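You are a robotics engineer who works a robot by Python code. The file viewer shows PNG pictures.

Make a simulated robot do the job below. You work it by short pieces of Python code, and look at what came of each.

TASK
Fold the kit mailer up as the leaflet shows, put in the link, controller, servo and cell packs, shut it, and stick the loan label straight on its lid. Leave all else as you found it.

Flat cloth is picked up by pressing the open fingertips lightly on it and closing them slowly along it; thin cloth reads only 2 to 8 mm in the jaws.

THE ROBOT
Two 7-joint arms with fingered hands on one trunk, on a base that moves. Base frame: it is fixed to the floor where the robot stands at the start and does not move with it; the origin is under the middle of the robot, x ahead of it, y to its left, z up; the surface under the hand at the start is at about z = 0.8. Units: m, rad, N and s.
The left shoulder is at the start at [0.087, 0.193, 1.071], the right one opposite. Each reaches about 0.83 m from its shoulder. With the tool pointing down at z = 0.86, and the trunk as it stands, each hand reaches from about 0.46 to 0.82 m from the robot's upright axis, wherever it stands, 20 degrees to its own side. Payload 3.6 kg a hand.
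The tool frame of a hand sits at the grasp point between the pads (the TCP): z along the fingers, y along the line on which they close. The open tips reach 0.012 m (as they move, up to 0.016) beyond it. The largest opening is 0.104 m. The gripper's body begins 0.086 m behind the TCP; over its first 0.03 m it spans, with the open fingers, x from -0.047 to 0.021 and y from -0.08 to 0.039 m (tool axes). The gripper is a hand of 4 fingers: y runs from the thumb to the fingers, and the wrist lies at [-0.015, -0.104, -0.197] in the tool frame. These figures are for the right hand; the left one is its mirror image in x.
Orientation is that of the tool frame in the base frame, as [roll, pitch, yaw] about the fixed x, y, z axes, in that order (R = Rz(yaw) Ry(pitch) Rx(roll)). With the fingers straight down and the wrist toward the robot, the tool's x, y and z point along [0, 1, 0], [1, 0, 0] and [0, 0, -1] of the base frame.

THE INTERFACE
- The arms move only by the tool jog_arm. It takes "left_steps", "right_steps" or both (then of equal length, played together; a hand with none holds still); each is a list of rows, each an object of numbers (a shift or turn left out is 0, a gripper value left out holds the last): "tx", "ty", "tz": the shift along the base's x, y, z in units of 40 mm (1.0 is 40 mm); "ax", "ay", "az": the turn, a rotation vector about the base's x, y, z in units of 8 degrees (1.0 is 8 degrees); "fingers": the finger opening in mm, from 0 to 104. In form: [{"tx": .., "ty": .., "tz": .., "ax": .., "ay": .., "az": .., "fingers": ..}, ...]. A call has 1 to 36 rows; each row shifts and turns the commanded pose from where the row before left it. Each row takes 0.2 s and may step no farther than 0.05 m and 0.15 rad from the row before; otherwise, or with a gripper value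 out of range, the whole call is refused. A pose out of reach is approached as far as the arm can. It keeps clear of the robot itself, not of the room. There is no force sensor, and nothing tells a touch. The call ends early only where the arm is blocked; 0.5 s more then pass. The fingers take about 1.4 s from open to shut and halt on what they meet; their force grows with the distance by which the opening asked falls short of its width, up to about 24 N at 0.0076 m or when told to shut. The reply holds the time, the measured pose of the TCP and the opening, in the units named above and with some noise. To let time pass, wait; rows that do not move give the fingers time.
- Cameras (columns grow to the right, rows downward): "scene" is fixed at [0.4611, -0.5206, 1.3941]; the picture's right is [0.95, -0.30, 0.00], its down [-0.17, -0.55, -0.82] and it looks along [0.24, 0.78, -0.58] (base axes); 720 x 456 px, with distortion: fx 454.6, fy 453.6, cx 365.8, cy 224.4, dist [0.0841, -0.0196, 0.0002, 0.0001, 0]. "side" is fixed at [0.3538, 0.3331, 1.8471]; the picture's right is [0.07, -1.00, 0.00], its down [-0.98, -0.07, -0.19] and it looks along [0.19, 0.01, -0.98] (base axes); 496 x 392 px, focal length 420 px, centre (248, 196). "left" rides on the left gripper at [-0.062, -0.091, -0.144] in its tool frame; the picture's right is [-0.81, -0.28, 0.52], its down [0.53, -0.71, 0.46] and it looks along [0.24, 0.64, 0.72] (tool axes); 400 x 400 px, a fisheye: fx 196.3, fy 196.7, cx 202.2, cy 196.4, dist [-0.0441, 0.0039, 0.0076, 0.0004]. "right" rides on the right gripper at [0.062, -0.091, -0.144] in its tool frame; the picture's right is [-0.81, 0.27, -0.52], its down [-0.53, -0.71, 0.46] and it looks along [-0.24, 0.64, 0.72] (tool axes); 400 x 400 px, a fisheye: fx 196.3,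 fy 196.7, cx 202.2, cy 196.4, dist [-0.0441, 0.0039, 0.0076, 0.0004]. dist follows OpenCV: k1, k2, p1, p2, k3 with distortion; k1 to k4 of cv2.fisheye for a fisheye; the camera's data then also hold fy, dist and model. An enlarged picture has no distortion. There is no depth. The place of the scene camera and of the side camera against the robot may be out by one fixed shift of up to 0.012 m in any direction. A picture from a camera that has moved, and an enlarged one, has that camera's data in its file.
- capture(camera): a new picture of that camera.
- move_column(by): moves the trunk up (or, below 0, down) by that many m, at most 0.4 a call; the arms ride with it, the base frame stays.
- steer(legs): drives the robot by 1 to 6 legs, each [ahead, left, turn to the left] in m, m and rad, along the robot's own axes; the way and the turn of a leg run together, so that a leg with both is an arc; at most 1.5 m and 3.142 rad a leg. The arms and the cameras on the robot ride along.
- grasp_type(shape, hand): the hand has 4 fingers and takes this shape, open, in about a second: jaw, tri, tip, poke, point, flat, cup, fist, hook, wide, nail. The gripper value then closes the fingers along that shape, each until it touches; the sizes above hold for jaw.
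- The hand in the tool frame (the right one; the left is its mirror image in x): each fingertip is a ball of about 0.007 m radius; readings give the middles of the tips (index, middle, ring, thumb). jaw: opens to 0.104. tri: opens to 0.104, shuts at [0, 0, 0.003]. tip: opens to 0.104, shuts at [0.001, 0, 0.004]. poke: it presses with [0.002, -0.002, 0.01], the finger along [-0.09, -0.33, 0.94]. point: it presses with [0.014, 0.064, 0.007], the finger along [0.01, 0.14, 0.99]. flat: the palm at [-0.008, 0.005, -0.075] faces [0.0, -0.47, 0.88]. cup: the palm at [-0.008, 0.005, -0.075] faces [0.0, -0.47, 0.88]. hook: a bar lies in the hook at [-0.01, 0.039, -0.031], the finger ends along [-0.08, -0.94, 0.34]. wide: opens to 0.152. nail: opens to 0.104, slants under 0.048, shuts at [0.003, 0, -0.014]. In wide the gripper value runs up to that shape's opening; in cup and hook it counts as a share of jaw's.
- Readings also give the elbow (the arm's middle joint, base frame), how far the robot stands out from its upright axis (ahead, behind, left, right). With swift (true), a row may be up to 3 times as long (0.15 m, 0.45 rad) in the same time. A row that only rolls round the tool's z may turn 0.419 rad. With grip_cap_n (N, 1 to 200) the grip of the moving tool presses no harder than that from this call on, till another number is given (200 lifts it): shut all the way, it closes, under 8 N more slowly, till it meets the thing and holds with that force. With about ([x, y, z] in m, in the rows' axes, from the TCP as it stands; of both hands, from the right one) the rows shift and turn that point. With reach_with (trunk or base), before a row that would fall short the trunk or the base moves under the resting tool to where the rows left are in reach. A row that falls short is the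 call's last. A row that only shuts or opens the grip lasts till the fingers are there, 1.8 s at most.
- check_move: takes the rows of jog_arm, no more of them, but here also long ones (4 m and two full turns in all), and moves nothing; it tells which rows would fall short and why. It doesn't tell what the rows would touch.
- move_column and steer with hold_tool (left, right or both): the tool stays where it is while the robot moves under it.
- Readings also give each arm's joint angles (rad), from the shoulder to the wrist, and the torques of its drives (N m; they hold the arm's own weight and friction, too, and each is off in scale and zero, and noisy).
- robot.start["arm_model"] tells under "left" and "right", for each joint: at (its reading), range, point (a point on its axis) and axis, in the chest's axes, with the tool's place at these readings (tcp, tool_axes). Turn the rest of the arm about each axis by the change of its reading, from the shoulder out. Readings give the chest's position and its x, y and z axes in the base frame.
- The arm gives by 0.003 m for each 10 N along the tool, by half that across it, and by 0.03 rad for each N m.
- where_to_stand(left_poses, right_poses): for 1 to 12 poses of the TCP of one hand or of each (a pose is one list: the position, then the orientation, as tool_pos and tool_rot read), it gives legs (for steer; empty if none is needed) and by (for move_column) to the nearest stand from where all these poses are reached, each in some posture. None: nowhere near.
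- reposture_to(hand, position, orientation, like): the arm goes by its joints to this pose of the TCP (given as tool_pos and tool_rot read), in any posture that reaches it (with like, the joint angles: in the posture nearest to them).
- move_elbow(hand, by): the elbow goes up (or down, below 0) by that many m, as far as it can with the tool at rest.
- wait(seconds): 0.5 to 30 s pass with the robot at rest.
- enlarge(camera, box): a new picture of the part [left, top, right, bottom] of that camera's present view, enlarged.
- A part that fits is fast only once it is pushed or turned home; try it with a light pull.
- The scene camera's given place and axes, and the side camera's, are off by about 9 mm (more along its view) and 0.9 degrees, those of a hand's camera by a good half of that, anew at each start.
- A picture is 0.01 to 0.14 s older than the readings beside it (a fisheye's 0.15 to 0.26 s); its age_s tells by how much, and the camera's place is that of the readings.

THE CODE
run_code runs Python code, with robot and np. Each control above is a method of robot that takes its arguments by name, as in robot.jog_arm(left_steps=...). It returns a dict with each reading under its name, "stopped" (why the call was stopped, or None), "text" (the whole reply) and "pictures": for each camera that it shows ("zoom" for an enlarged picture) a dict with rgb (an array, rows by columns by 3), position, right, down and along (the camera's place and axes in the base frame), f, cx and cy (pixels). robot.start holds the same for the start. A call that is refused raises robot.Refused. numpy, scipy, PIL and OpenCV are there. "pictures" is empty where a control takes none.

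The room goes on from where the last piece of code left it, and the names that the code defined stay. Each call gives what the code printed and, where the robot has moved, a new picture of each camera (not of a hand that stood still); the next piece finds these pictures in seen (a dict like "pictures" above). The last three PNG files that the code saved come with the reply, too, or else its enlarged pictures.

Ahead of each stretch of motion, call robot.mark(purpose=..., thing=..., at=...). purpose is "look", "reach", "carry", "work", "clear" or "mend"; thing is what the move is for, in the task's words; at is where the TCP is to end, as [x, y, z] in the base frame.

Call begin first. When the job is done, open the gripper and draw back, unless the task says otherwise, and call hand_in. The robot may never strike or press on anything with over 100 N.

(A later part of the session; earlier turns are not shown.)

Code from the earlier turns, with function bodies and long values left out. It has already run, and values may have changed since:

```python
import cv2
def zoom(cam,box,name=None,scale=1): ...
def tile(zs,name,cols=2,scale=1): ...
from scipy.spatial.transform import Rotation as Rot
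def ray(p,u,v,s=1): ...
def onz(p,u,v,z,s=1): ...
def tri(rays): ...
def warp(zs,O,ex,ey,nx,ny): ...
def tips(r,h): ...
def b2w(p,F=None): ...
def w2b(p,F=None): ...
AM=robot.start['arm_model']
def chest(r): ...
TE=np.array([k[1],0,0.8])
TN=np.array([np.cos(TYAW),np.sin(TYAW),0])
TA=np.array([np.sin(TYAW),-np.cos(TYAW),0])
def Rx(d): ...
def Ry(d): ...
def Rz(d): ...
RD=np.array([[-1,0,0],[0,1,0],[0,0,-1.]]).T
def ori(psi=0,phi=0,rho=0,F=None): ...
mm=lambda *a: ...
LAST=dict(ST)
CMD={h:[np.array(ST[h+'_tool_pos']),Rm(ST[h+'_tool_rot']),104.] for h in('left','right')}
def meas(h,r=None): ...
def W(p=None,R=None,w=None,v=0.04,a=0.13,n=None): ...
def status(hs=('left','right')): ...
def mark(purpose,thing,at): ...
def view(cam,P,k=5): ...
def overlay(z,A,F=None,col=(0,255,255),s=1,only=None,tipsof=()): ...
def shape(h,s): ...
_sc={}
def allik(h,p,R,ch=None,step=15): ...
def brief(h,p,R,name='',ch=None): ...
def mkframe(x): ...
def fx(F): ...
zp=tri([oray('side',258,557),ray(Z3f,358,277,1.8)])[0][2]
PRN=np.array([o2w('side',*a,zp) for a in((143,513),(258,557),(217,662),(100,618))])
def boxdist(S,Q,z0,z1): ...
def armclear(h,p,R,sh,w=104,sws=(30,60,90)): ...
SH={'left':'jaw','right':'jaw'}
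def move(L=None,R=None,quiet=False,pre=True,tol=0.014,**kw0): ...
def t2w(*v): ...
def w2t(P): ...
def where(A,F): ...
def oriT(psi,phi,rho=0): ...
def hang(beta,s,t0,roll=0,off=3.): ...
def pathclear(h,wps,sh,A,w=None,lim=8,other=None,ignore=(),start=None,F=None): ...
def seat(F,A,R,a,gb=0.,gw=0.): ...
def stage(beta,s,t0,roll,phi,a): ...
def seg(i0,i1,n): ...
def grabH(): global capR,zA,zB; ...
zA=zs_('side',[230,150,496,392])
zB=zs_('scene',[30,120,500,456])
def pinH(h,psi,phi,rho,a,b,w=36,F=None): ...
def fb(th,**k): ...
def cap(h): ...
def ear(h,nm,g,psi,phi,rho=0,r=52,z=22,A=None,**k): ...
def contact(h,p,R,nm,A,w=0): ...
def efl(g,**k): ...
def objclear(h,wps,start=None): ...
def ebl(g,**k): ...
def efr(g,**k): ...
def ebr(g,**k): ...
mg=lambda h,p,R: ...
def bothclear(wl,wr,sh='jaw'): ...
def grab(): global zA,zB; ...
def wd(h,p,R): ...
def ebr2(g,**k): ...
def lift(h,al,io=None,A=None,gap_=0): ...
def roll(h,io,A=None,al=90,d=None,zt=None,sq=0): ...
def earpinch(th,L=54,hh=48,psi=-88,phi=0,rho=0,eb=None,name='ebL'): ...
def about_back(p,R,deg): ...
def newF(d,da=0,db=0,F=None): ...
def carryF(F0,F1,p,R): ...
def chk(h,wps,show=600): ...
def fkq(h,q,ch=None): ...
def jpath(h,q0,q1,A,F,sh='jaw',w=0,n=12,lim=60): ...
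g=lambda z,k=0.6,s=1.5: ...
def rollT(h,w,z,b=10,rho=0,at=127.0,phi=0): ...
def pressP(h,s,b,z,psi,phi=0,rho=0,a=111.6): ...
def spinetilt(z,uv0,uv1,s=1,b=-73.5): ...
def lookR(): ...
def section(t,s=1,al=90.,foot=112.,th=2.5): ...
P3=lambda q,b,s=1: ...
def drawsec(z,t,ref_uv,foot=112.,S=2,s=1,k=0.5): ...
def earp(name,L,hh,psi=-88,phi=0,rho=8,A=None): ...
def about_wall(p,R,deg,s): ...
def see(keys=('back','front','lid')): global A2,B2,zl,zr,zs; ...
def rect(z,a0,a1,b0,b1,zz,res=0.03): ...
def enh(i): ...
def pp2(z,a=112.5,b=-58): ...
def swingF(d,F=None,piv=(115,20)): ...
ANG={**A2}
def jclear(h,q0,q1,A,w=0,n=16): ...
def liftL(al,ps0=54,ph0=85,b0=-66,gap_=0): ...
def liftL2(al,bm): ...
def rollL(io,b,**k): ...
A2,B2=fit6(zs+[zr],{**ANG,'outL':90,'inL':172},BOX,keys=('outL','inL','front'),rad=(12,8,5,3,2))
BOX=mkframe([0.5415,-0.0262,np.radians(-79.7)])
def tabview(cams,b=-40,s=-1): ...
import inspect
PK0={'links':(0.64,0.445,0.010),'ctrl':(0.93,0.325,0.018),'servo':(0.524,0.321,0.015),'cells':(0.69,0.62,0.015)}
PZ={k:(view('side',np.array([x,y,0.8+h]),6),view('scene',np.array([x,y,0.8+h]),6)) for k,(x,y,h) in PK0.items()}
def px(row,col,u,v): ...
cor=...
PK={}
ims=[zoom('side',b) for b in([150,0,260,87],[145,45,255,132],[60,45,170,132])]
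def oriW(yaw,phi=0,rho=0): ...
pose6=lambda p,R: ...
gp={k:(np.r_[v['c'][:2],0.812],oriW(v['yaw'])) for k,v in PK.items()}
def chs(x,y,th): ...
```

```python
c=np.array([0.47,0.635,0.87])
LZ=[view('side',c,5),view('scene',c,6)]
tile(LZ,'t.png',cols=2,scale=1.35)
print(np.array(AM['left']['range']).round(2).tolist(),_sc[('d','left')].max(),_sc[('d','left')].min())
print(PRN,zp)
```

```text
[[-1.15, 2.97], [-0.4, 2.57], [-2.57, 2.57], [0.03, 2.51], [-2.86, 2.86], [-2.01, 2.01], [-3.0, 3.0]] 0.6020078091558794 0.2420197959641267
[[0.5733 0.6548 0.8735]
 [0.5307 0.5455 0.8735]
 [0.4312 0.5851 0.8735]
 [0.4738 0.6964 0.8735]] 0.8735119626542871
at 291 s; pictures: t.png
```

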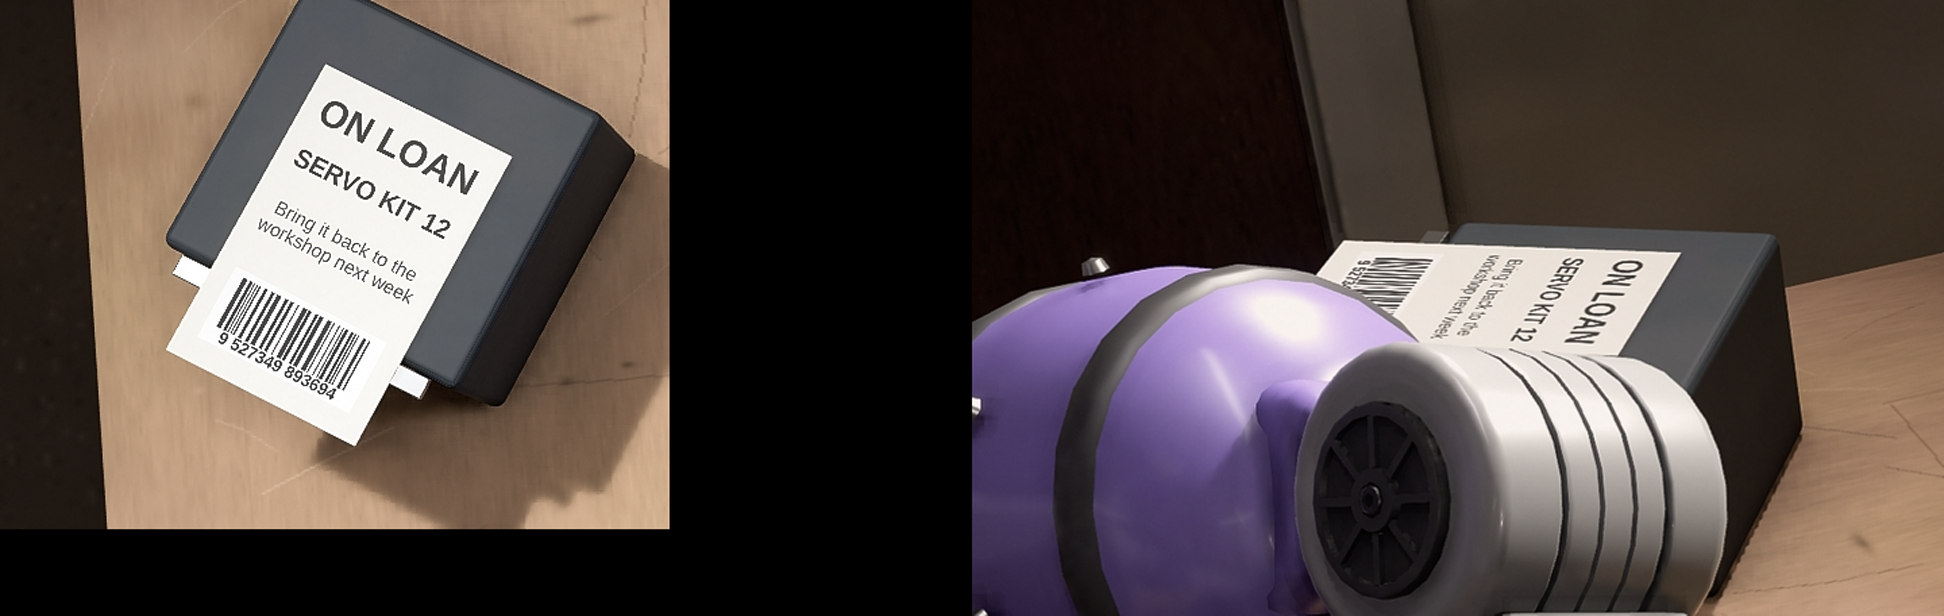

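```python
LB=np.array([onz(LZ[0],u/1.35,v/1.35,zp+0.0005) for u,v in[(325,65),(512,157),(356,446),(166,349)]]);print(LB.round(4))
ld=(LB[0]+LB[1]-LB[2]-LB[3])/2;lw=(LB[1]+LB[2]-LB[0]-LB[3])/2;LYAW=np.degrees(np.arctan2(ld[1],ld[0]));print(np.linalg.norm(ld),np.linalg.norm(lw),LYAW)
print([tri([ray(LZ[0],u/1.35,v/1.35),ray(LZ[1],u2/1.35-720,v2/1.35)]) for (u,v),(u2,v2) in[((325,65),(1681,252)),((166,349),(1342,240))]])
lu=ld/np.linalg.norm(ld);pl=(LB[2]+LB[3])/2+lu*0.012
def mgs(h,p,R,ch=None): return max([round(float(x[1]),2) for x in allik(h,p,R,ch) if x[2][5]<0]+[-1]),max([round(float(x[1]),2) for x in allik(h,p,R,ch) if x[2][5]>0]+[-1])
for st in[(0,0,0),(0,0.1,0),(-0.05,0.1,5),(0,0.05,10)]:
    print(st,[(hd,ph,mgs('left',pl,oriW(hd,ph),chs(*st))) for hd in(-21,0) for ph in(55,70)])
def wingR(h,gam,pitch,roll=0,F=None):
    """handshake pose: gam = turn toward the front, pitch = wrist raised"""
    F=F or BOX;s=1 if h=='left' else -1
    z=np.array([s,0,0.]);y=np.array([0,1.,0]);R=np.c_[np.cross(y,z),y,z]
    R=Rot.from_rotvec(np.array([0,s,0])*np.radians(pitch)).as_matrix()@R
    R=Rz(s*gam)@R
    return F[1]@Rot.from_rotvec(np.array([1.,0,0])*np.radians(roll)).as_matrix()@R
def wingP(h,al,th,d=48,u=105,F=None):
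    s=-1 if h=='left' else 1;n=d*np.sin(np.radians(al));t=np.radians(th)
    return b2w(mm(s*(107+d*np.cos(np.radians(al))),76.5-u*np.sin(t)-n*np.cos(t),79+u*np.cos(t)-n*np.sin(t)),F)
for x,y,yaw in[(0.62,0.0,0),(0.66,0.0,0),(0.66,0.03,5),(0.69,0.0,0)]:
    F=mkframe([x,y,np.radians(yaw-90)]);print((x,y,yaw))
    for h in('left','right'):
        print('  ',h,[(mgs(h,wingP(h,al,th,F=F),wingR(h,ga,pi,ro,F)),round(wd(h,wingP(h,al,th,F=F),wingR(h,ga,pi,ro,F)),2)) for al,th,ga,pi,ro in[(0,0,10,25,0),(50,0,40,25,0),(100,0,65,25,0),(100,38,65,25,15)]])
    print('   tuck',[(mgs('right',b2w(mm(30,b,z),F),ori(0,ph,0,F)),round(wd('right',b2w(mm(30,b,z),F),ori(0,ph,0,F)),2)) for b,z,ph in[(76,280,15),(10,230,45),(-30,180,60),(-60,120,30),(-70,70,10)]])
    print('   label',[mgs('left',b2w(mm(15,-45,100),F),ori(0,ph,0,F)) for ph in(50,60)],'carry',[round(wd(h,b2w(mm(s*115,-40,45),F),ori(s*90,12,0,F)),3) for h,s in(('left',-1),('right',1))])
```

```text
[[0.5424 0.6475 0.874 ]
 [0.5136 0.5769 0.874 ]
 [0.4081 0.6201 0.874 ]
 [0.4373 0.6909 0.874 ]]
0.11386223451954776 0.07639572246190658 -22.358128441224075
[(array([0.5424, 0.6471, 0.8754]), [0.0002, 0.0002]), (array([0.437 , 0.6903, 0.8756]), [0.0002, 0.0002])]
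(0, 0, 0) [(-21, 55, (0.45, 0.45)), (-21, 70, (-1, -1)), (0, 55, (0.9, 1.22)), (0, 70, (0.78, 1.07))]
(0, 0.1, 0) [(-21, 55, (0.72, 1.05)), (-21, 70, (0.58, 0.89)), (0, 55, (0.76, 0.76)), (0, 70, (0.74, 0.89))]
(-0.05, 0.1, 5) [(-21, 55, (0.82, 1.14)), (-21, 70, (0.68, 0.95)), (0, 55, (0.85, 0.85)), (0, 70, (0.8, 0.98))]
(0, 0.05, 10) [(-21, 55, (0.68, 0.95)), (-21, 70, (0.53, 0.75)), (0, 55, (0.98, 0.98)), (0, 70, (0.85, 1.11))]
(0.62, 0.0, 0)
   left [((1.08, 0.74), np.float64(0.49)), ((0.52, 0.16), np.float64(0.37)), ((0.44, 0.27), np.float64(0.37)), ((0.33, 0.33), np.float64(0.33))]
   right [((1.08, 0.73), np.float64(0.49)), ((0.52, 0.16), np.float64(0.37)), ((0.44, 0.27), np.float64(0.37)), ((0.33, 0.33), np.float64(0.33))]
   tuck [((0.53, 0.53), np.float64(0.51)), ((0.46, 0.12), np.float64(0.36)), ((0.32, 0.32), np.float64(0.33)), ((0.3, 0.23), np.float64(0.32)), ((0.45, 0.45), np.float64(0.36))]
   label [(0.43, 0.43), (0.48, 0.48)] carry [np.float64(0.514), np.float64(0.515)]
(0.66, 0.0, 0)
   left [((1.11, 0.58), np.float64(0.53)), ((0.69, 0.19), np.float64(0.41)), ((0.47, 0.27), np.float64(0.41)), ((0.47, 0.41), np.float64(0.36))]
   right [((1.11, 0.57), np.float64(0.53)), ((0.69, 0.2), np.float64(0.41)), ((0.48, 0.27), np.float64(0.41)), ((0.47, 0.4), np.float64(0.36))]
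   tuck [((0.61, 0.58), np.float64(0.55)), ((0.62, 0.12), np.float64(0.4)), ((0.46, 0.35), np.float64(0.36)), ((0.44, 0.22), np.float64(0.36)), ((0.6, 0.53), np.float64(0.39))]
   label [(0.56, 0.4), (0.61, 0.58)] carry [np.float64(0.554), np.float64(0.554)]
(0.66, 0.03, 5)
   left [((1.19, 0.72), np.float64(0.51)), ((0.62, 0.15), np.float64(0.4)), ((0.45, 0.29), np.float64(0.4)), ((0.44, 0.44), np.float64(0.36))]
   right [((0.99, 0.43), np.float64(0.55)), ((0.78, 0.25), np.float64(0.43)), ((0.54, 0.25), np.float64(0.42)), ((0.51, 0.34), np.float64(0.37))]
   tuck [((0.53, 0.53), np.float64(0.56)), ((0.66, 0.14), np.float64(0.41)), ((0.49, 0.29), np.float64(0.37)), ((0.47, 0.21), np.float64(0.36)), ((0.64, 0.54), np.float64(0.4))]
   label [(0.55, 0.42), (0.59, 0.59)] carry [np.float64(0.536), np.float64(0.574)]
(0.69, 0.0, 0)
   left [((0.93, 0.43), np.float64(0.56)), ((0.83, 0.22), np.float64(0.44)), ((0.55, 0.28), np.float64(0.44)), ((0.59, 0.39), np.float64(0.39))]
   right [((0.92, 0.42), np.float64(0.56)), ((0.83, 0.23), np.float64(0.44)), ((0.56, 0.28), np.float64(0.43)), ((0.59, 0.39), np.float64(0.39))]
   tuck [((0.51, 0.51), np.float64(0.57)), ((0.72, 0.16), np.float64(0.43)), ((0.57, 0.33), np.float64(0.39)), ((0.56, 0.23), np.float64(0.38)), ((0.66, 0.55), np.float64(0.42))]
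   label [(0.65, 0.38), (0.71, 0.55)] carry [np.float64(0.584), np.float64(0.584)]
at 291 s; pictures: none, as the robot has not moved
```

```python
see(keys=('back','front','lid'))
BOX=B2
pR=b2w(mm(115,-36,56));RR=ori(90,6,0)
wr=[W(b2w(mm(42,-12,40)),ori(86,2,0)),W(b2w(mm(62,-26,100)),ori(90,6,0),w=40),W(b2w(mm(96,-34,108))),W(b2w(mm(115,-36,98)),v=0.025),W(pR,RR,v=0.022)]
oth=('left',*meas('left'),'jaw',22)
pathclear('right',wr[1:],'jaw',ANG,other=oth,start=(wr[0]['p'],wr[0]['R'],36))
print([mg('right',w['p'],RR) for w in wr]);print((w2b(tips(LAST,'left'))*1000).round(1))
```

```text
box [543.  -25.5] -79.7 {'back': 89.0, 'front': 84.2, 'lid': -1.0}
right worst {}
[0.71, 0.63, 0.58, 0.57, 0.62]
[[ -98.1  -45.8   41.1]
 [ -98.5  -30.3   40.7]
 [ -99.4  -12.9   44.8]
 [-133.   -41.6   34. ]]
at 291 s; pictures: 907_zoom.png, 908_zoom.png
```

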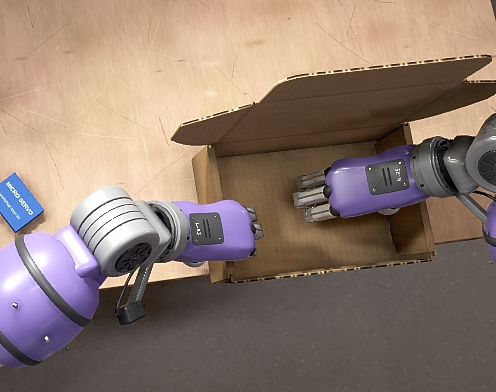

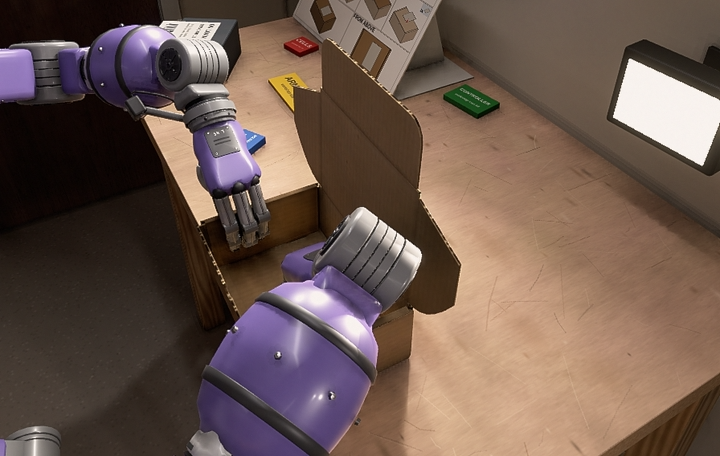

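```python
mark('reach','kit mailer right wall',pR)
wr[-1]['w']=28
move(R=wr)
see(keys=('back','front','lid'))
print((w2b(tips(LAST,'right'))*1000).round(1))
tile([overlay(zA,ANG,B2,s=1.5),overlay(zB,ANG,B2,s=1.5)],'t.png')
```

```text
right box [120.  -35.4  55.7] err(box) [ 5.   0.6 -0.3] rot err [-0.5 -0.4  0.2] w 0.0291 q [ 1.59  0.66 -0.67  1.45  1.73 -1.69 -1.09]
t 292.8 stopped None
box [542.2 -23.9] -79.9 {'back': 88.8, 'front': 84.8, 'lid': -0.8}
[[100.3 -41.7  54.4]
 [ 97.7 -24.3  53.1]
 [ 97.5  -7.5  57. ]
 [134.2 -36.3  52.3]]
at 293 s; pictures: scene, right, side
```

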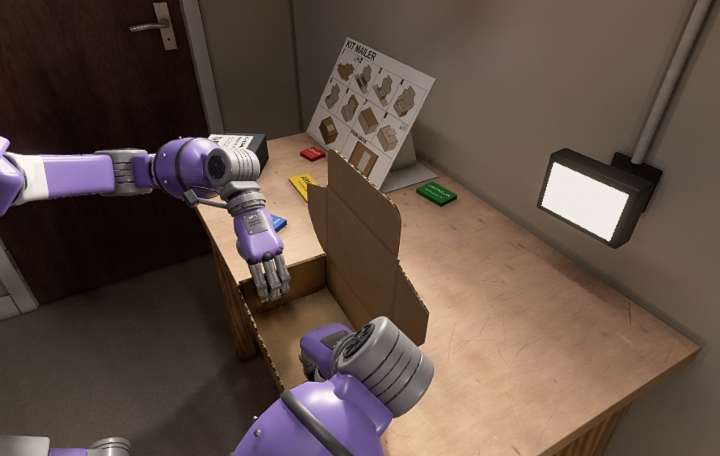

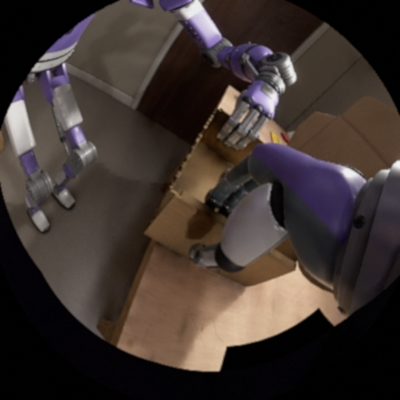

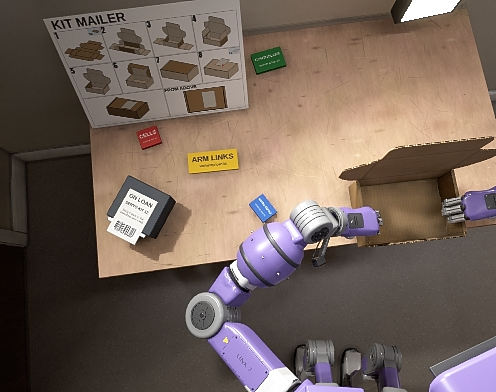

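```python
CMD['right'][0]=meas('right')[0]+[0,0,0.0003]
F0=mkframe([0.5426,-0.0247,np.radians(-79.8)]);BOX=F0
F1=mkframe([0.66,0.04,np.radians(-88)])
pl0,Rl0=CMD['left'][:2];pr0=CMD['right'][0]+BOX[1]@mm(-2.2,0,0);Rr0=CMD['right'][1]
mark('reach','kit mailer',pr0)
move(L=[W(w=20,n=1)],R=[W(pr0,w=22,n=1)],quiet=True)
move(L=[W(w=9,n=1)],R=[W(w=9,n=1)])
def Fi(t): return mkframe(np.array(fx(F0))*(1-t)+np.array(fx(F1))*t)
ts=[0.04,0.14,0.3,0.5,0.7,0.86,0.96,1]
wl=[W(*carryF(F0,Fi(t),pl0+[0,0,0.0005],Rl0)) for t in ts];wr=[W(*carryF(F0,Fi(t),pr0+[0,0,0.0005],Rr0)) for t in ts]
print(fx(F0),fx(F1),[round(wd(h,w[-1]['p'],w[-1]['R']),3) for h,w in(('left',wl),('right',wr))],objclear('left',wl))
mark('carry','kit mailer',wl[-1]['p'])
BOX=F1
move(L=wl,R=wr)
see(keys=('back','front','lid'))
tile([overlay(zA,ANG,B2,s=1.5),overlay(zB,ANG,B2,s=1.5)],'t2.png',scale=0.9)
```

```text
left box [-115.3  -40.9   40.6] err(box) [ 1.8  0.5 -0.4] rot err [ 0.1 -0.   0.2] w 0.0096 q [ 1.45  0.86 -0.8   1.94  1.64 -1.14 -0.58]
right box [116.4 -36.   56.1] err(box) [-2.3 -1.   0.1] rot err [-0.3 -0.2  0.3] w 0.01 q [ 1.59  0.65 -0.67  1.47  1.73 -1.68 -1.08]
t 294.6 stopped None
[ 0.5426 -0.0247 -1.3928] [ 0.66    0.04   -1.5359] [np.float64(0.55), np.float64(0.562)] 125.0
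left box [-115.4  -42.3   39.3] err(box) [ 1.6 -0.8 -2.2] rot err [ 0.   0.2 -0. ] w 0.0085 q [ 1.72  0.57 -0.79  1.04  1.78 -1.51 -1.22]
right box [114.4 -36.4  56.7] err(box) [-4.2 -1.5  0.2] rot err [-0.5 -0.4  0.4] w 0.008 q [ 1.81  0.33 -0.76  0.93  1.56 -1.59 -1.15]
t 296.7 stopped None
box [657.4  41.7] -87.9 {'back': 88.4, 'front': 84.9, 'lid': 0.3}
at 297 s; pictures: scene, right, left, side, t2.png
```

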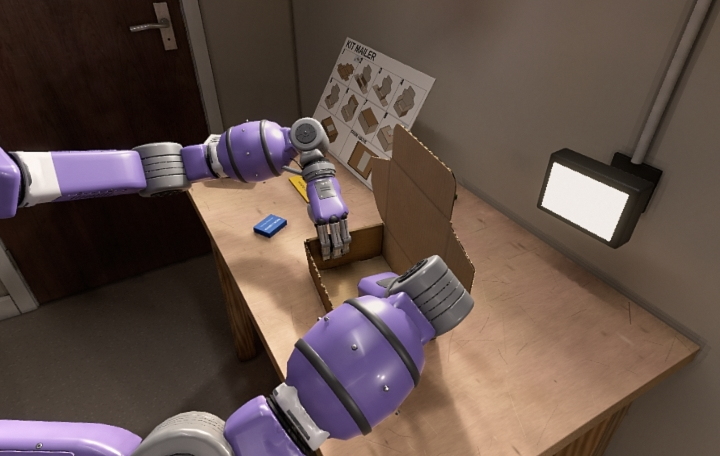

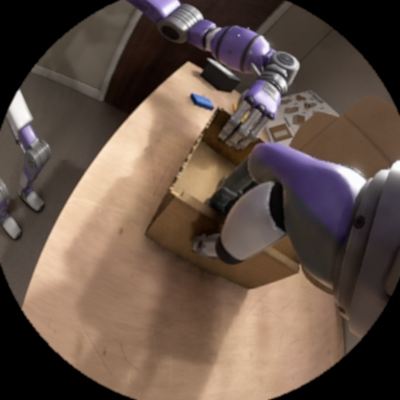

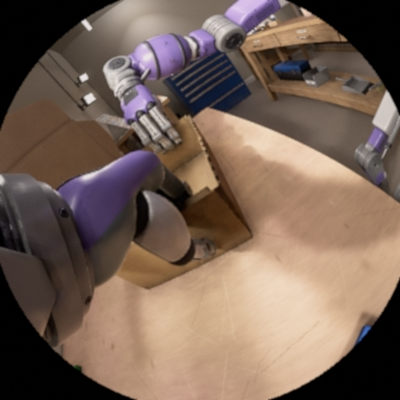

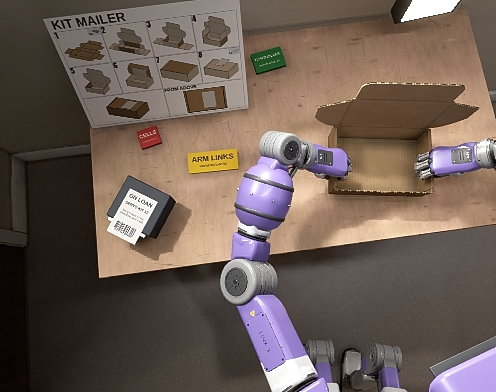

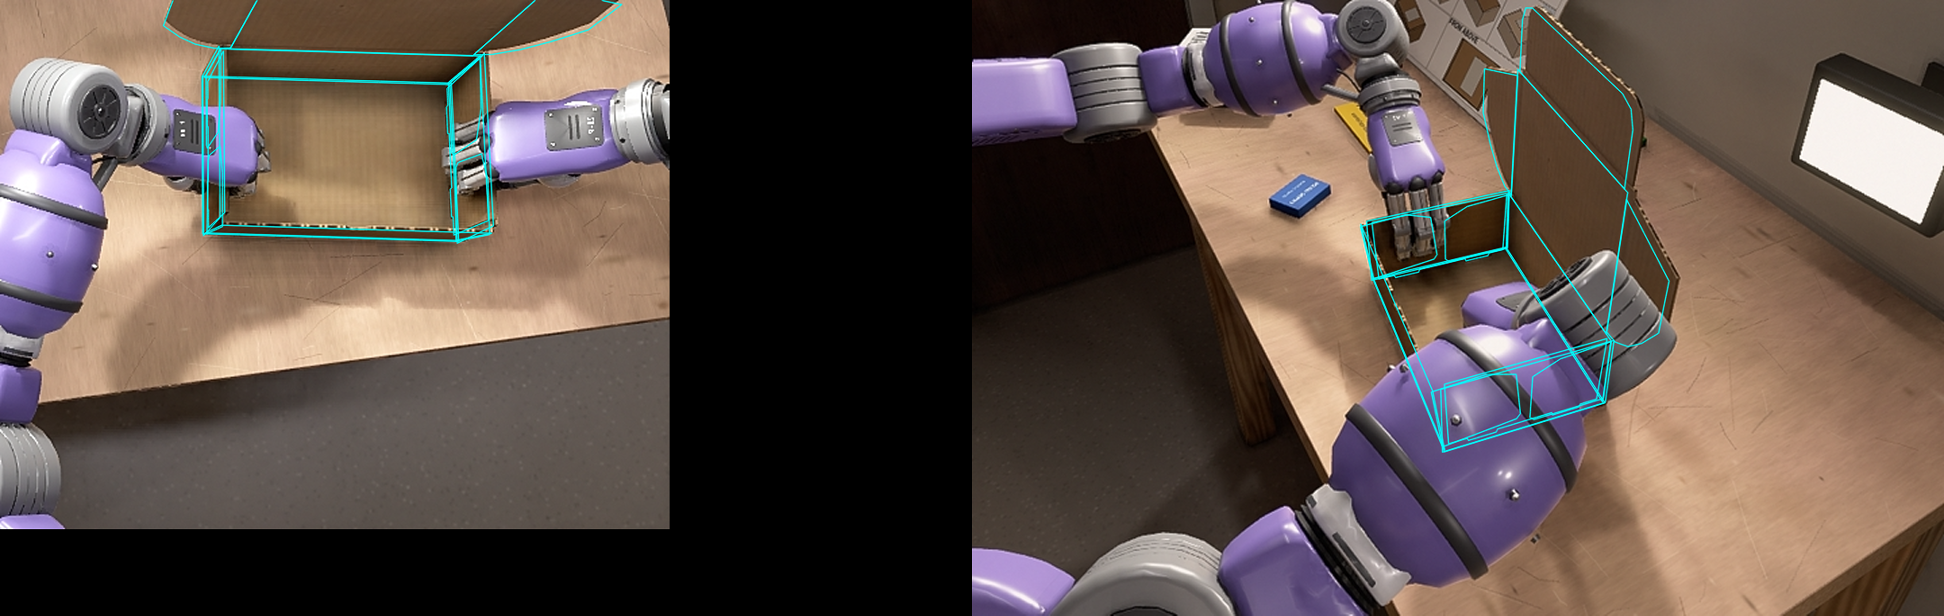

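```python
BOX=B2;ANG.update(back=89,front=85,lid=0)
pl0,Rl0=CMD['left'][:2];pr0,Rr0=CMD['right'][:2]
cL=PK['links']['c'];RL=oriW(PK['links']['yaw'],-1)
hov=np.r_[cL[:2],0.865]
wl=[W(pl0+[0,0,0.025],v=0.025),W(pl0+[0,0.002,0.062]),W(pl0+[-0.003,0.035,0.085],ori(-84,10),w=36),W([0.622,0.30,0.93],oriW(-45,6),w=56,v=0.048,a=0.145),W([0.636,0.42,0.90],oriW(-3,0),w=68,v=0.048,a=0.145),W(hov,RL,w=70,v=0.03)]
park=np.array([0.47,-0.25,0.94]);Rp=oriW(30,35)
wr=[W(pr0+[0,0,0.022],v=0.025),W(pr0+[0,-0.002,0.05]),W(pr0+[-0.02,-0.04,0.07],ori(82,10)),W(park,Rp,v=0.03)]
sl=(pl0,Rl0,30);sr=(pr0,Rr0,30)
pathclear('left',wl,'jaw',ANG,start=sl);pathclear('right',wr,'jaw',ANG,start=sr);print(objclear('left',wl,sl),mg('right',park,Rp),armclear('left',np.r_[cL[:2],0.812],RL,'jaw',70))
mark('clear','kit mailer',pl0+[0,0,0.06])
move(L=[W(w=30,n=1)],R=[W(w=30,n=1)],quiet=True)
mark('reach','link pack',hov)
move(L=wl,R=wr)
shape('left','tri');SH['left']='tri'
zl=cap('left');print(meas('left')[0],CMD['left'][0])
```

```text
left worst {}
right worst {'inR': (6.2, (0,), 0)}
103.6 0.13 [('hand-printer', 86), ('servo', 103), (30, 95, 80), (60, 97, 118), (90, 99, 146)]
left box [-417.6   -0.8   64.9] err(box) [ 1.5 -1.1 -0.1] rot err [ 0.   0.2 -0. ] w 0.0714 q [ 1.74  1.04 -0.87  1.23  1.1  -1.18  0.26]
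right box [ 282.1 -197.5  141.3] err(box) [-2.7  0.2  1.3] rot err [-0.3  0.1  0.7] w 0.0289 q [ 0.3   1.03  0.52  2.39  1.31 -0.79 -0.  ]
t 302.0 stopped None
left tri 0.097 [[-9.6, 57.9, 2.6], [8.9, 58.6, 3.8], [24.6, -8.0, -50.5], [0.1, -59.1, 1.6]] None
[0.6417 0.4588 0.865 ] [0.6426 0.4605 0.865 ]
at 303 s; pictures: scene, right, left, side
```

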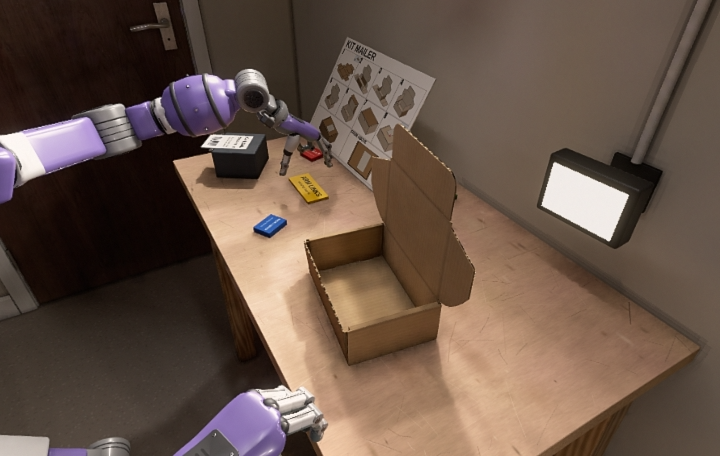

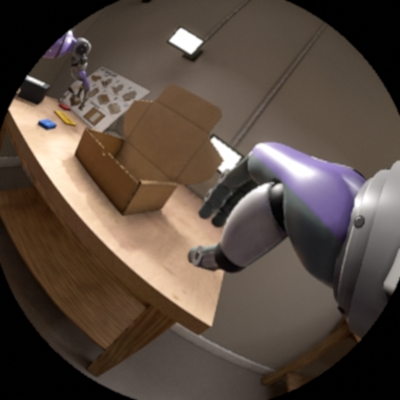

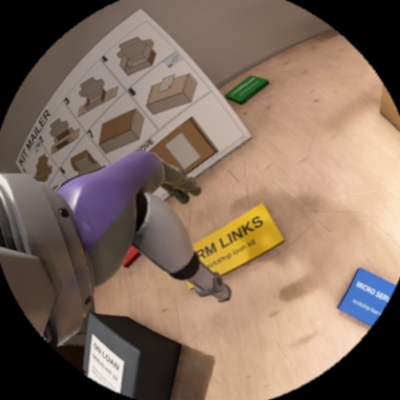

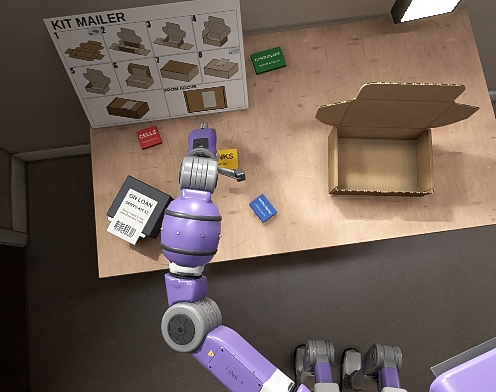

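```python
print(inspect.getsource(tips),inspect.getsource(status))
CMD['left'][0]=CMD['left'][0]  # keep
mark('reach','link pack',np.r_[cL[:2],0.812])
move(L=[W(np.r_[cL[:2]+[0.0008,0.001],0.845],w=84,n=1),W(np.r_[cL[:2]+[0.0008,0.001],0.828],w=70,n=1),W(np.r_[cL[:2]+[0.0008,0.001],0.819],w=68,n=1)])
T=tips(LAST,'left');print(((T-np.r_[cL[:2],0.8])@Rz(PK['links']['yaw'])*1000).round(1),LAST['left_fingertips'])
a=view('scene',np.r_[cL[:2],0.81],6);b=view('left',np.r_[cL[:2],0.81],3)
tile([overlay(a,{},only=['x'],tipsof=['left']),overlay(b,{},only=['x'],tipsof=['left'])],'t.png',scale=1.3)
```

```text
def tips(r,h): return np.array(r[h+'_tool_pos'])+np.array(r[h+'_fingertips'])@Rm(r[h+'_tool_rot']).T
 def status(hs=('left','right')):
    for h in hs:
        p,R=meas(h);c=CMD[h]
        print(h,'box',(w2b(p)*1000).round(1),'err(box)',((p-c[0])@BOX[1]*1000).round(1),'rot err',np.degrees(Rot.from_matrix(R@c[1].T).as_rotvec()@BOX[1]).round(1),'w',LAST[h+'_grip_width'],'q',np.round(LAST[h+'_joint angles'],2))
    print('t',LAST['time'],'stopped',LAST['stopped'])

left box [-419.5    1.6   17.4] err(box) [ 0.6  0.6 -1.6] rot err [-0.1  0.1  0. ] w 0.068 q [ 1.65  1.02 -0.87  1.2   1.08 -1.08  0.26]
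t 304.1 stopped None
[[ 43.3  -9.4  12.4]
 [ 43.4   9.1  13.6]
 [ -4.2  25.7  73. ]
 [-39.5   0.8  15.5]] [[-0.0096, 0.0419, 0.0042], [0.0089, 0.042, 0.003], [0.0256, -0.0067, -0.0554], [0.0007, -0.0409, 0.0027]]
at 304 s; pictures: scene, left, side, t.png
```

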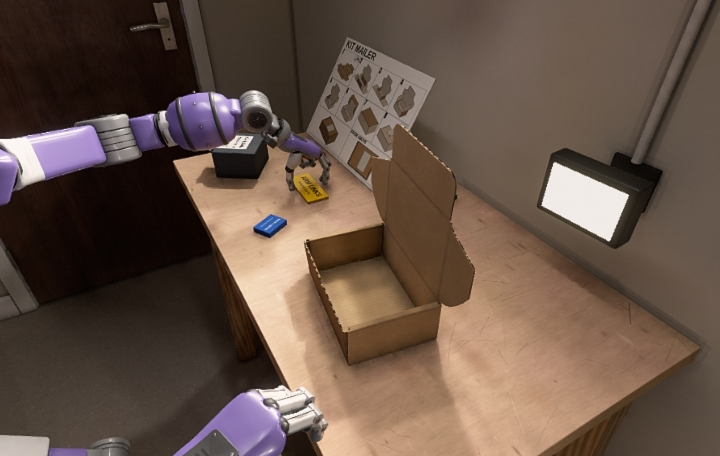

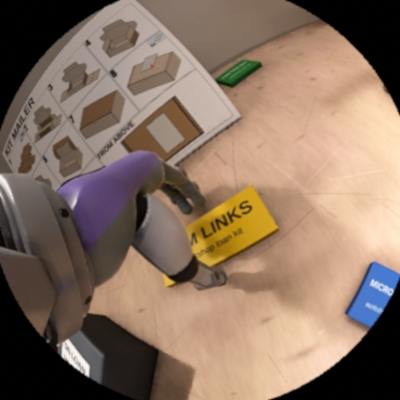

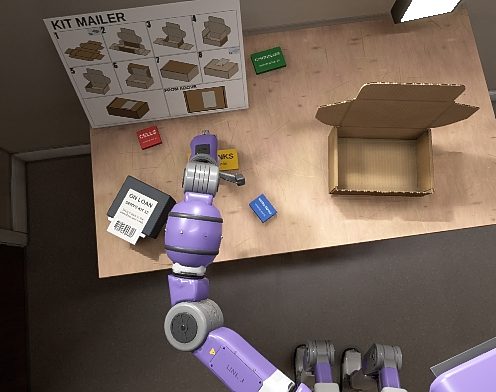

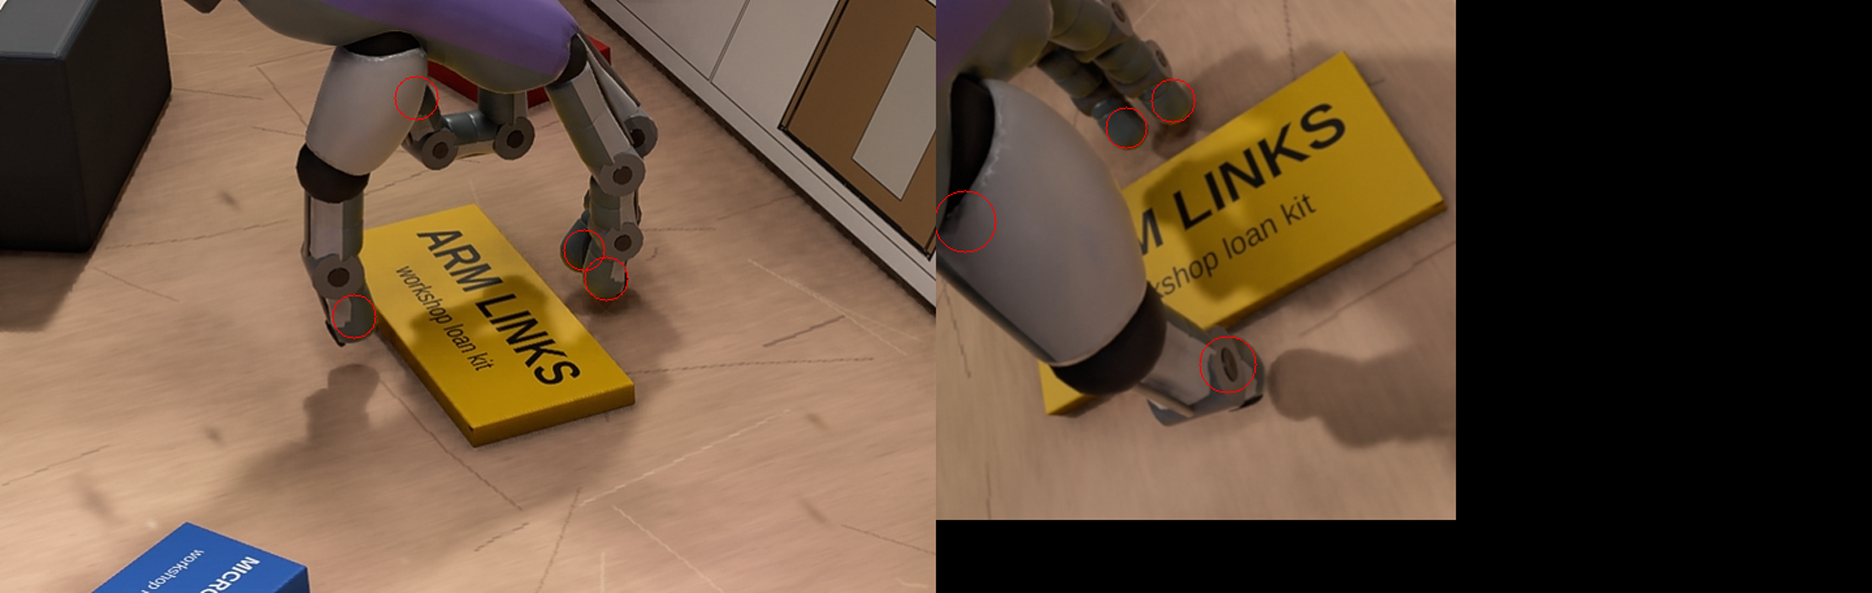

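```python
RL=oriW(PK['links']['yaw'],0.9);hd=Rz(PK['links']['yaw'])[:,0]
p=CMD['left'][0]-hd*0.0018-[0,0,0.0068]
move(L=[W(p,RL,w=64,n=2)],quiet=True)
print(((tips(LAST,'left')-np.r_[cL[:2],0.8])@Rz(PK['links']['yaw'])*1000).round(1))
move(L=[W(w=46,n=1)])
print(((tips(LAST,'left')-np.r_[cL[:2],0.8])@Rz(PK['links']['yaw'])*1000).round(1))
a=view('scene',np.r_[cL[:2],0.81],6);b=view('left',np.r_[cL[:2],0.81],3)
tile([a,b],'t.png',scale=1.3)
```

```text
[[ 39.6  -8.4   9.3]
 [ 39.6   8.5   9.6]
 [ -7.5  25.1  68.1]
 [-38.6  -0.5   9.3]]
left box [-418.7   -1.    13.4] err(box) [ 1.1 -0.3  1.2] rot err [-0.1  0.  -0.1] w 0.0464 q [ 1.61  1.05 -0.86  1.24  1.07 -1.03  0.28]
t 306.2 stopped None
[[ 30.2 -10.   10.2]
 [ 30.2   9.3  11.3]
 [ -9.4  24.5  73.3]
 [-32.7  -0.4  10.8]]
at 306 s; pictures: scene, left, side, t.png
```

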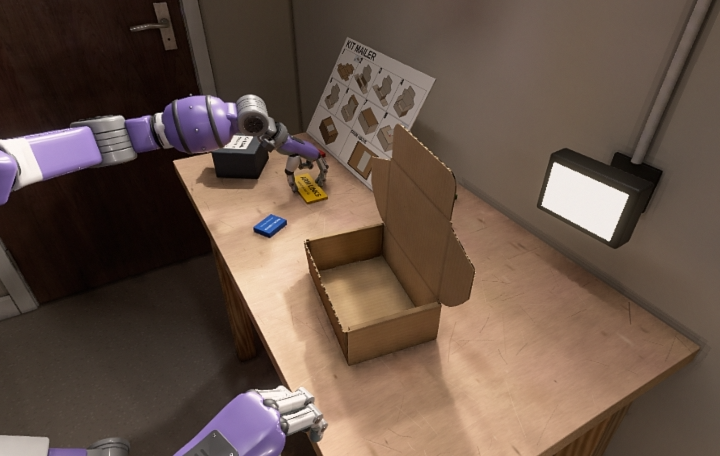

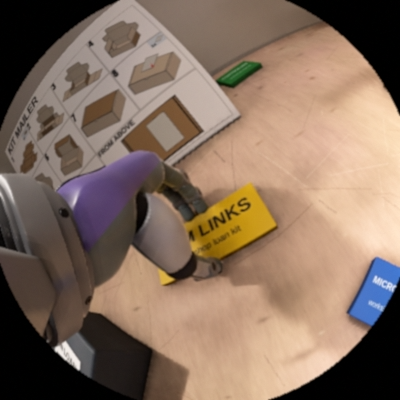

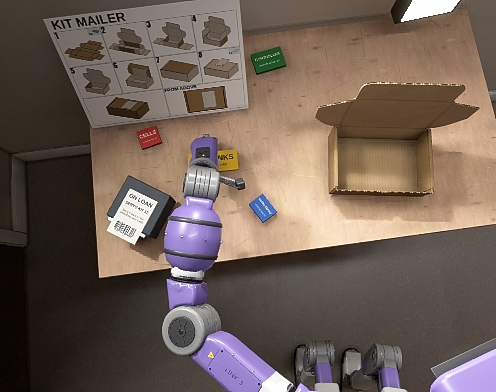

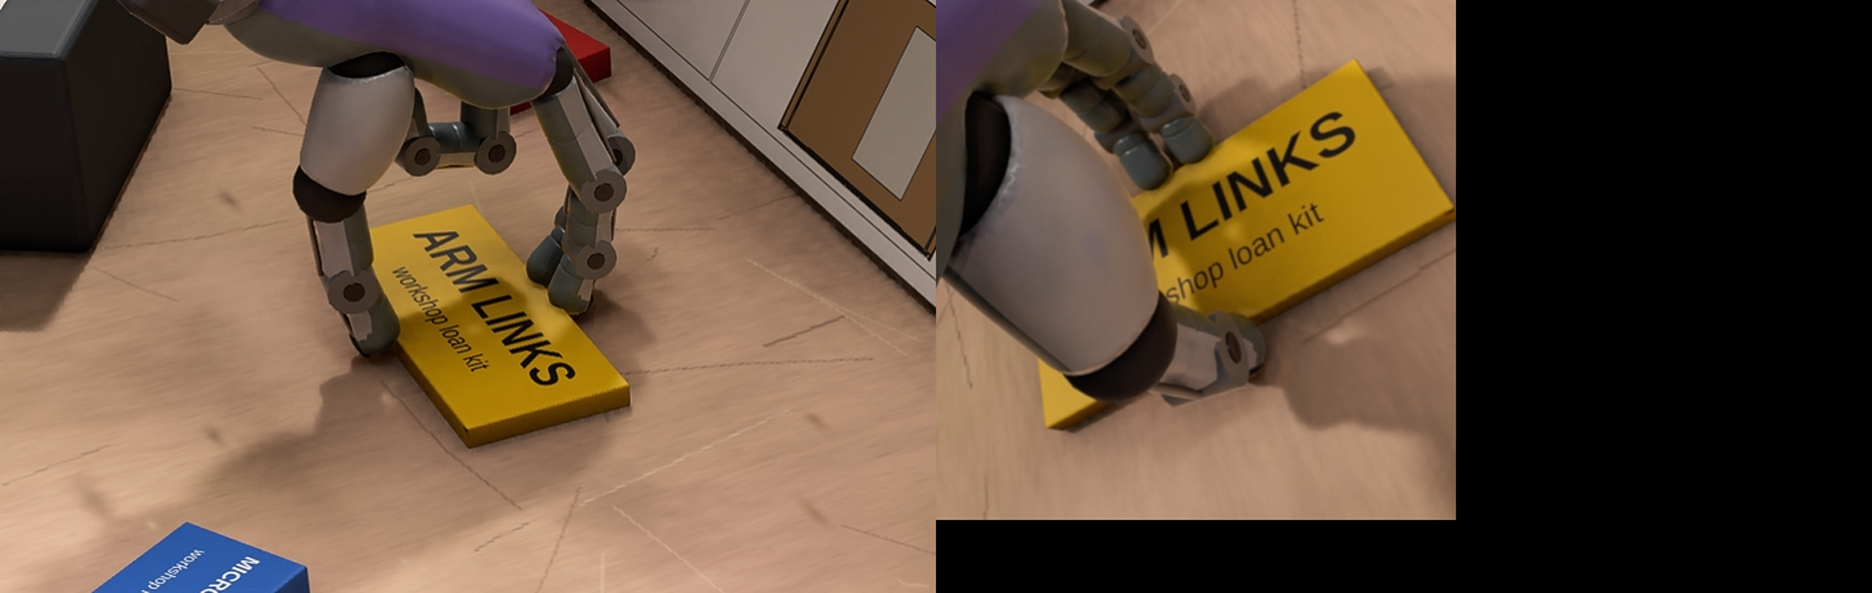

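```python
zE=view('side',np.array([0.39,0.42,0.8]),4);zE2=view('scene',np.array([0.39,0.42,0.8]),6)
O=TE+0*TN;print(TE,TN,TA)
ims=[]
for z in(zE,zE2):
    im=warp([z],np.array([*(TE[:2]+TN[:2]*0.04-TA[:2]*0.52),0.8]),np.r_[TA[:2],0]*0.0002,-np.r_[TN[:2],0]*0.0002,900,400)
    for k in range(0,900,60): cv2.line(im,(k,200),(k+20,200),(0,255,255),1)
    ims.append(im)
tile(ims,'t.png')
c0=np.r_[cL[:2],0]-hd*0.002
dist=(c0[:2]-TE[:2])@TN[:2];print(dist)
cE=c0-np.r_[TN[:2],0]*(dist-0.020)-np.r_[TA[:2],0]*0.010;print(cE,mgs('left',cE+[0,0,0.812],oriW(11.5,4)),wd('left',cE+[0,0,0.812],oriW(11.5,4)),armclear('left',cE+[0,0,0.812],oriW(11.5,4),'jaw',55))
for t in np.linspace(0,1,7):
    c=c0+(cE-c0)*t;Q=np.array([c+Rz(10.5)@[i*0.0272,j*0.065,0]+[0,0,0.805] for i in np.linspace(-1,1,7) for j in(-1,1)]);print(round(t,2),boxdist(Q,PK['servo']['Q'],0.8,0.82).min().round(),boxdist(Q,PRN,0.8,zp).min().round())
```

```text
[0.4723 0.     0.8   ] [0.9796 0.2008 0.    ] [ 0.2008 -0.9796  0.    ]
0.2572655547548907
[0.4062 0.4223 0.    ] (0.24, 0.24) 0.3064815048998491 [('hand-printer', 104), ('servo', 98), (30, 191, 151), (60, 191, 159), (90, 191, 159), (90, 191, 159)]
0.0 90.0 77.0
0.17 57.0 48.0
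0.33 24.0 39.0
0.5 19.0 38.0
0.67 21.0 51.0
0.83 41.0 71.0
1.0 62.0 91.0
at 306 s; pictures: t.png
```

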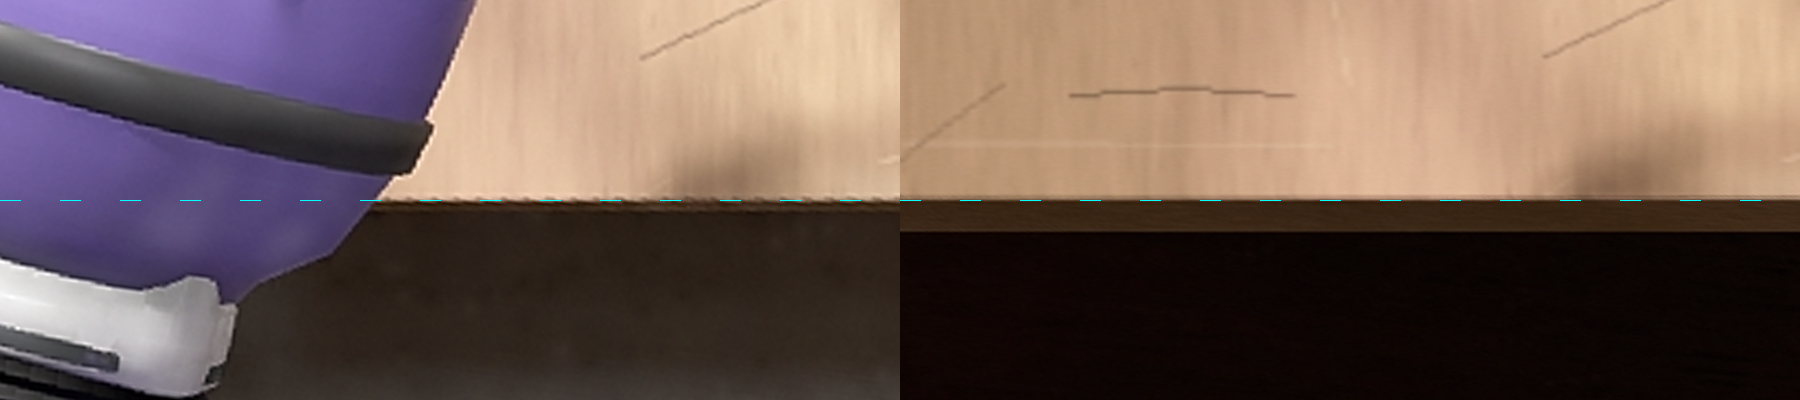

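```python
p0=CMD['left'][0].copy();off=p0-np.r_[c0[:2],0];off[2]=0.8116
pE=cE+off
mark('carry','link pack',pE)
move(L=[W(w=55,n=1)],quiet=True)
move(L=[W(c0+off,oriW(9.7,-0.6),n=1)]+[W(c0+(cE-c0)*t+off,oriW(9.7+1.8*t,-0.6),v=0.05) for t in(0.04,0.13,0.26,0.42,0.58,0.74,0.87,0.96,1)])
print(((tips(LAST,'left')-cE-[0,0,0.8])@Rz(11.5)*1000).round(1))
a=view('scene',cE+[0,0,0.81],6);b=view('left',cE+[0,0,0.81],3);c=view('right',cE+[0,0,0.81],6)
tile([a,b,c],'t.png',scale=0.9,cols=3)
```

```text
left box [-390.1 -236.    11.8] err(box) [0.3 0.4 0.2] rot err [ 0.3 -0.  -0.2] w 0.0555 q [ 1.35  1.86 -1.14  2.22  0.94 -0.7   0.98]
t 309.8 stopped None
[[ 35.9  -8.8   7.5]
 [ 37.4   9.    6.8]
 [ -5.4  25.3  71.8]
 [-34.5   0.8   9.2]]
at 310 s; pictures: scene, left, side, t.png
```

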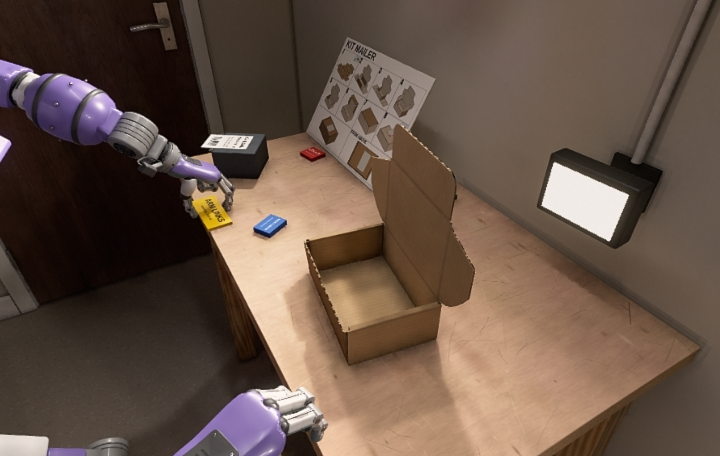

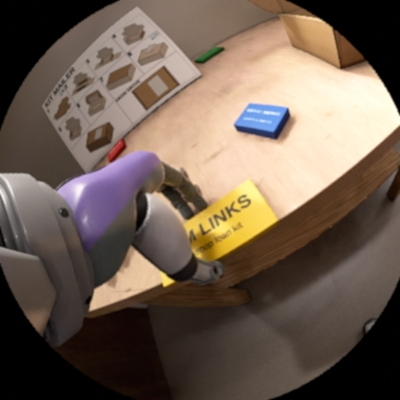

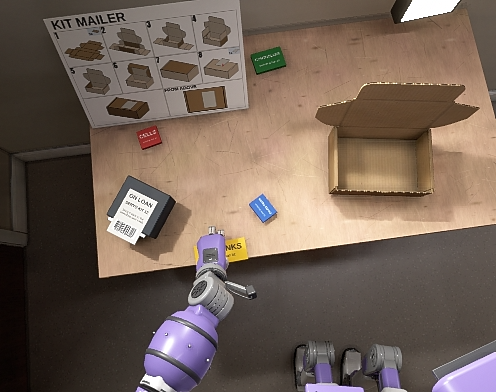

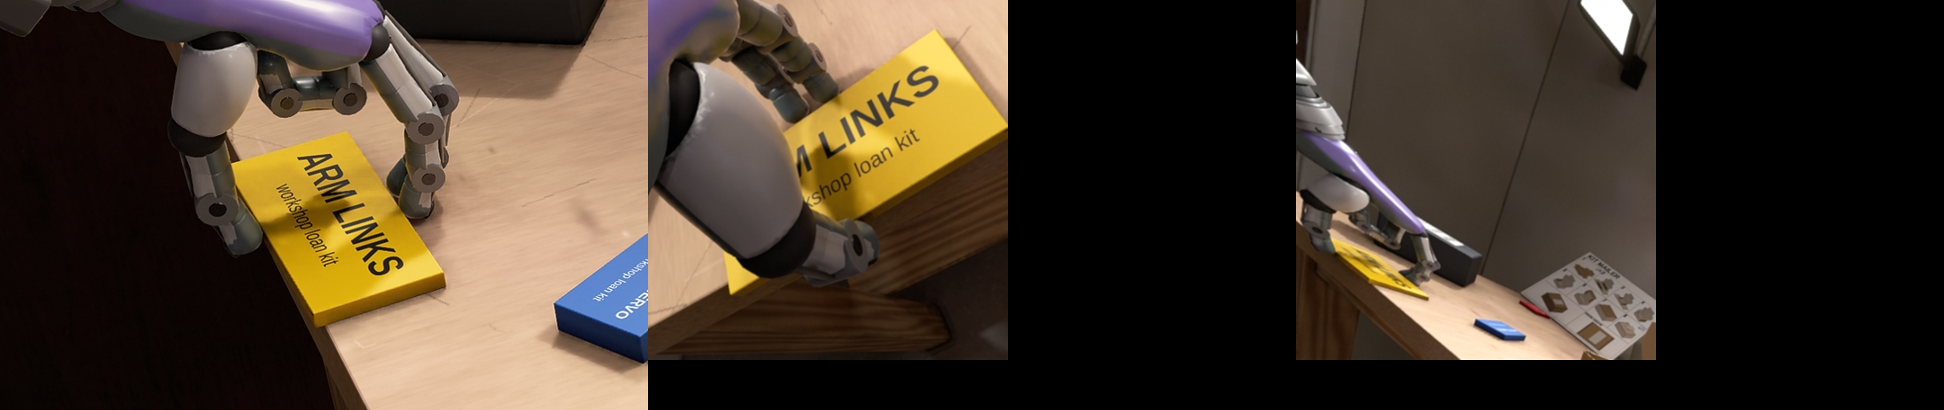

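```python
p,R=CMD['left'][:2];ft=np.array([0,0.0365,0.0038]);R2=oriW(11.5,6.5)
p2=p+R@ft-R2@ft-TN*0.003-[0,0,0.0004]
mark('reach','link pack',p2)
move(L=[W(p2,R2,n=2)],quiet=True)
print(((tips(LAST,'left')-cE-[0,0,0.8])@Rz(11.5)*1000).round(1))
move(L=[W(w=48.5,n=1)],quiet=True)
print(((tips(LAST,'left')-cE-[0,0,0.8])@Rz(11.5)*1000).round(1),LAST['left_grip_width'])
a=view('scene',cE+[0,0,0.81],6);b=view('left',cE+[0,0,0.81],3)
tile([a,b],'t.png',scale=1.3)
```

```text
[[ 32.3  -5.5   6.4]
 [ 30.9  10.6   8.4]
 [-17.2  26.1  65.8]
 [-38.1   1.6   0. ]]
[[ 30.9  -7.6   7.3]
 [ 30.7  10.8   7.9]
 [-17.1  27.   66.8]
 [-34.1   1.4   0.4]] 0.049
at 312 s; pictures: scene, left, side, t.png
```

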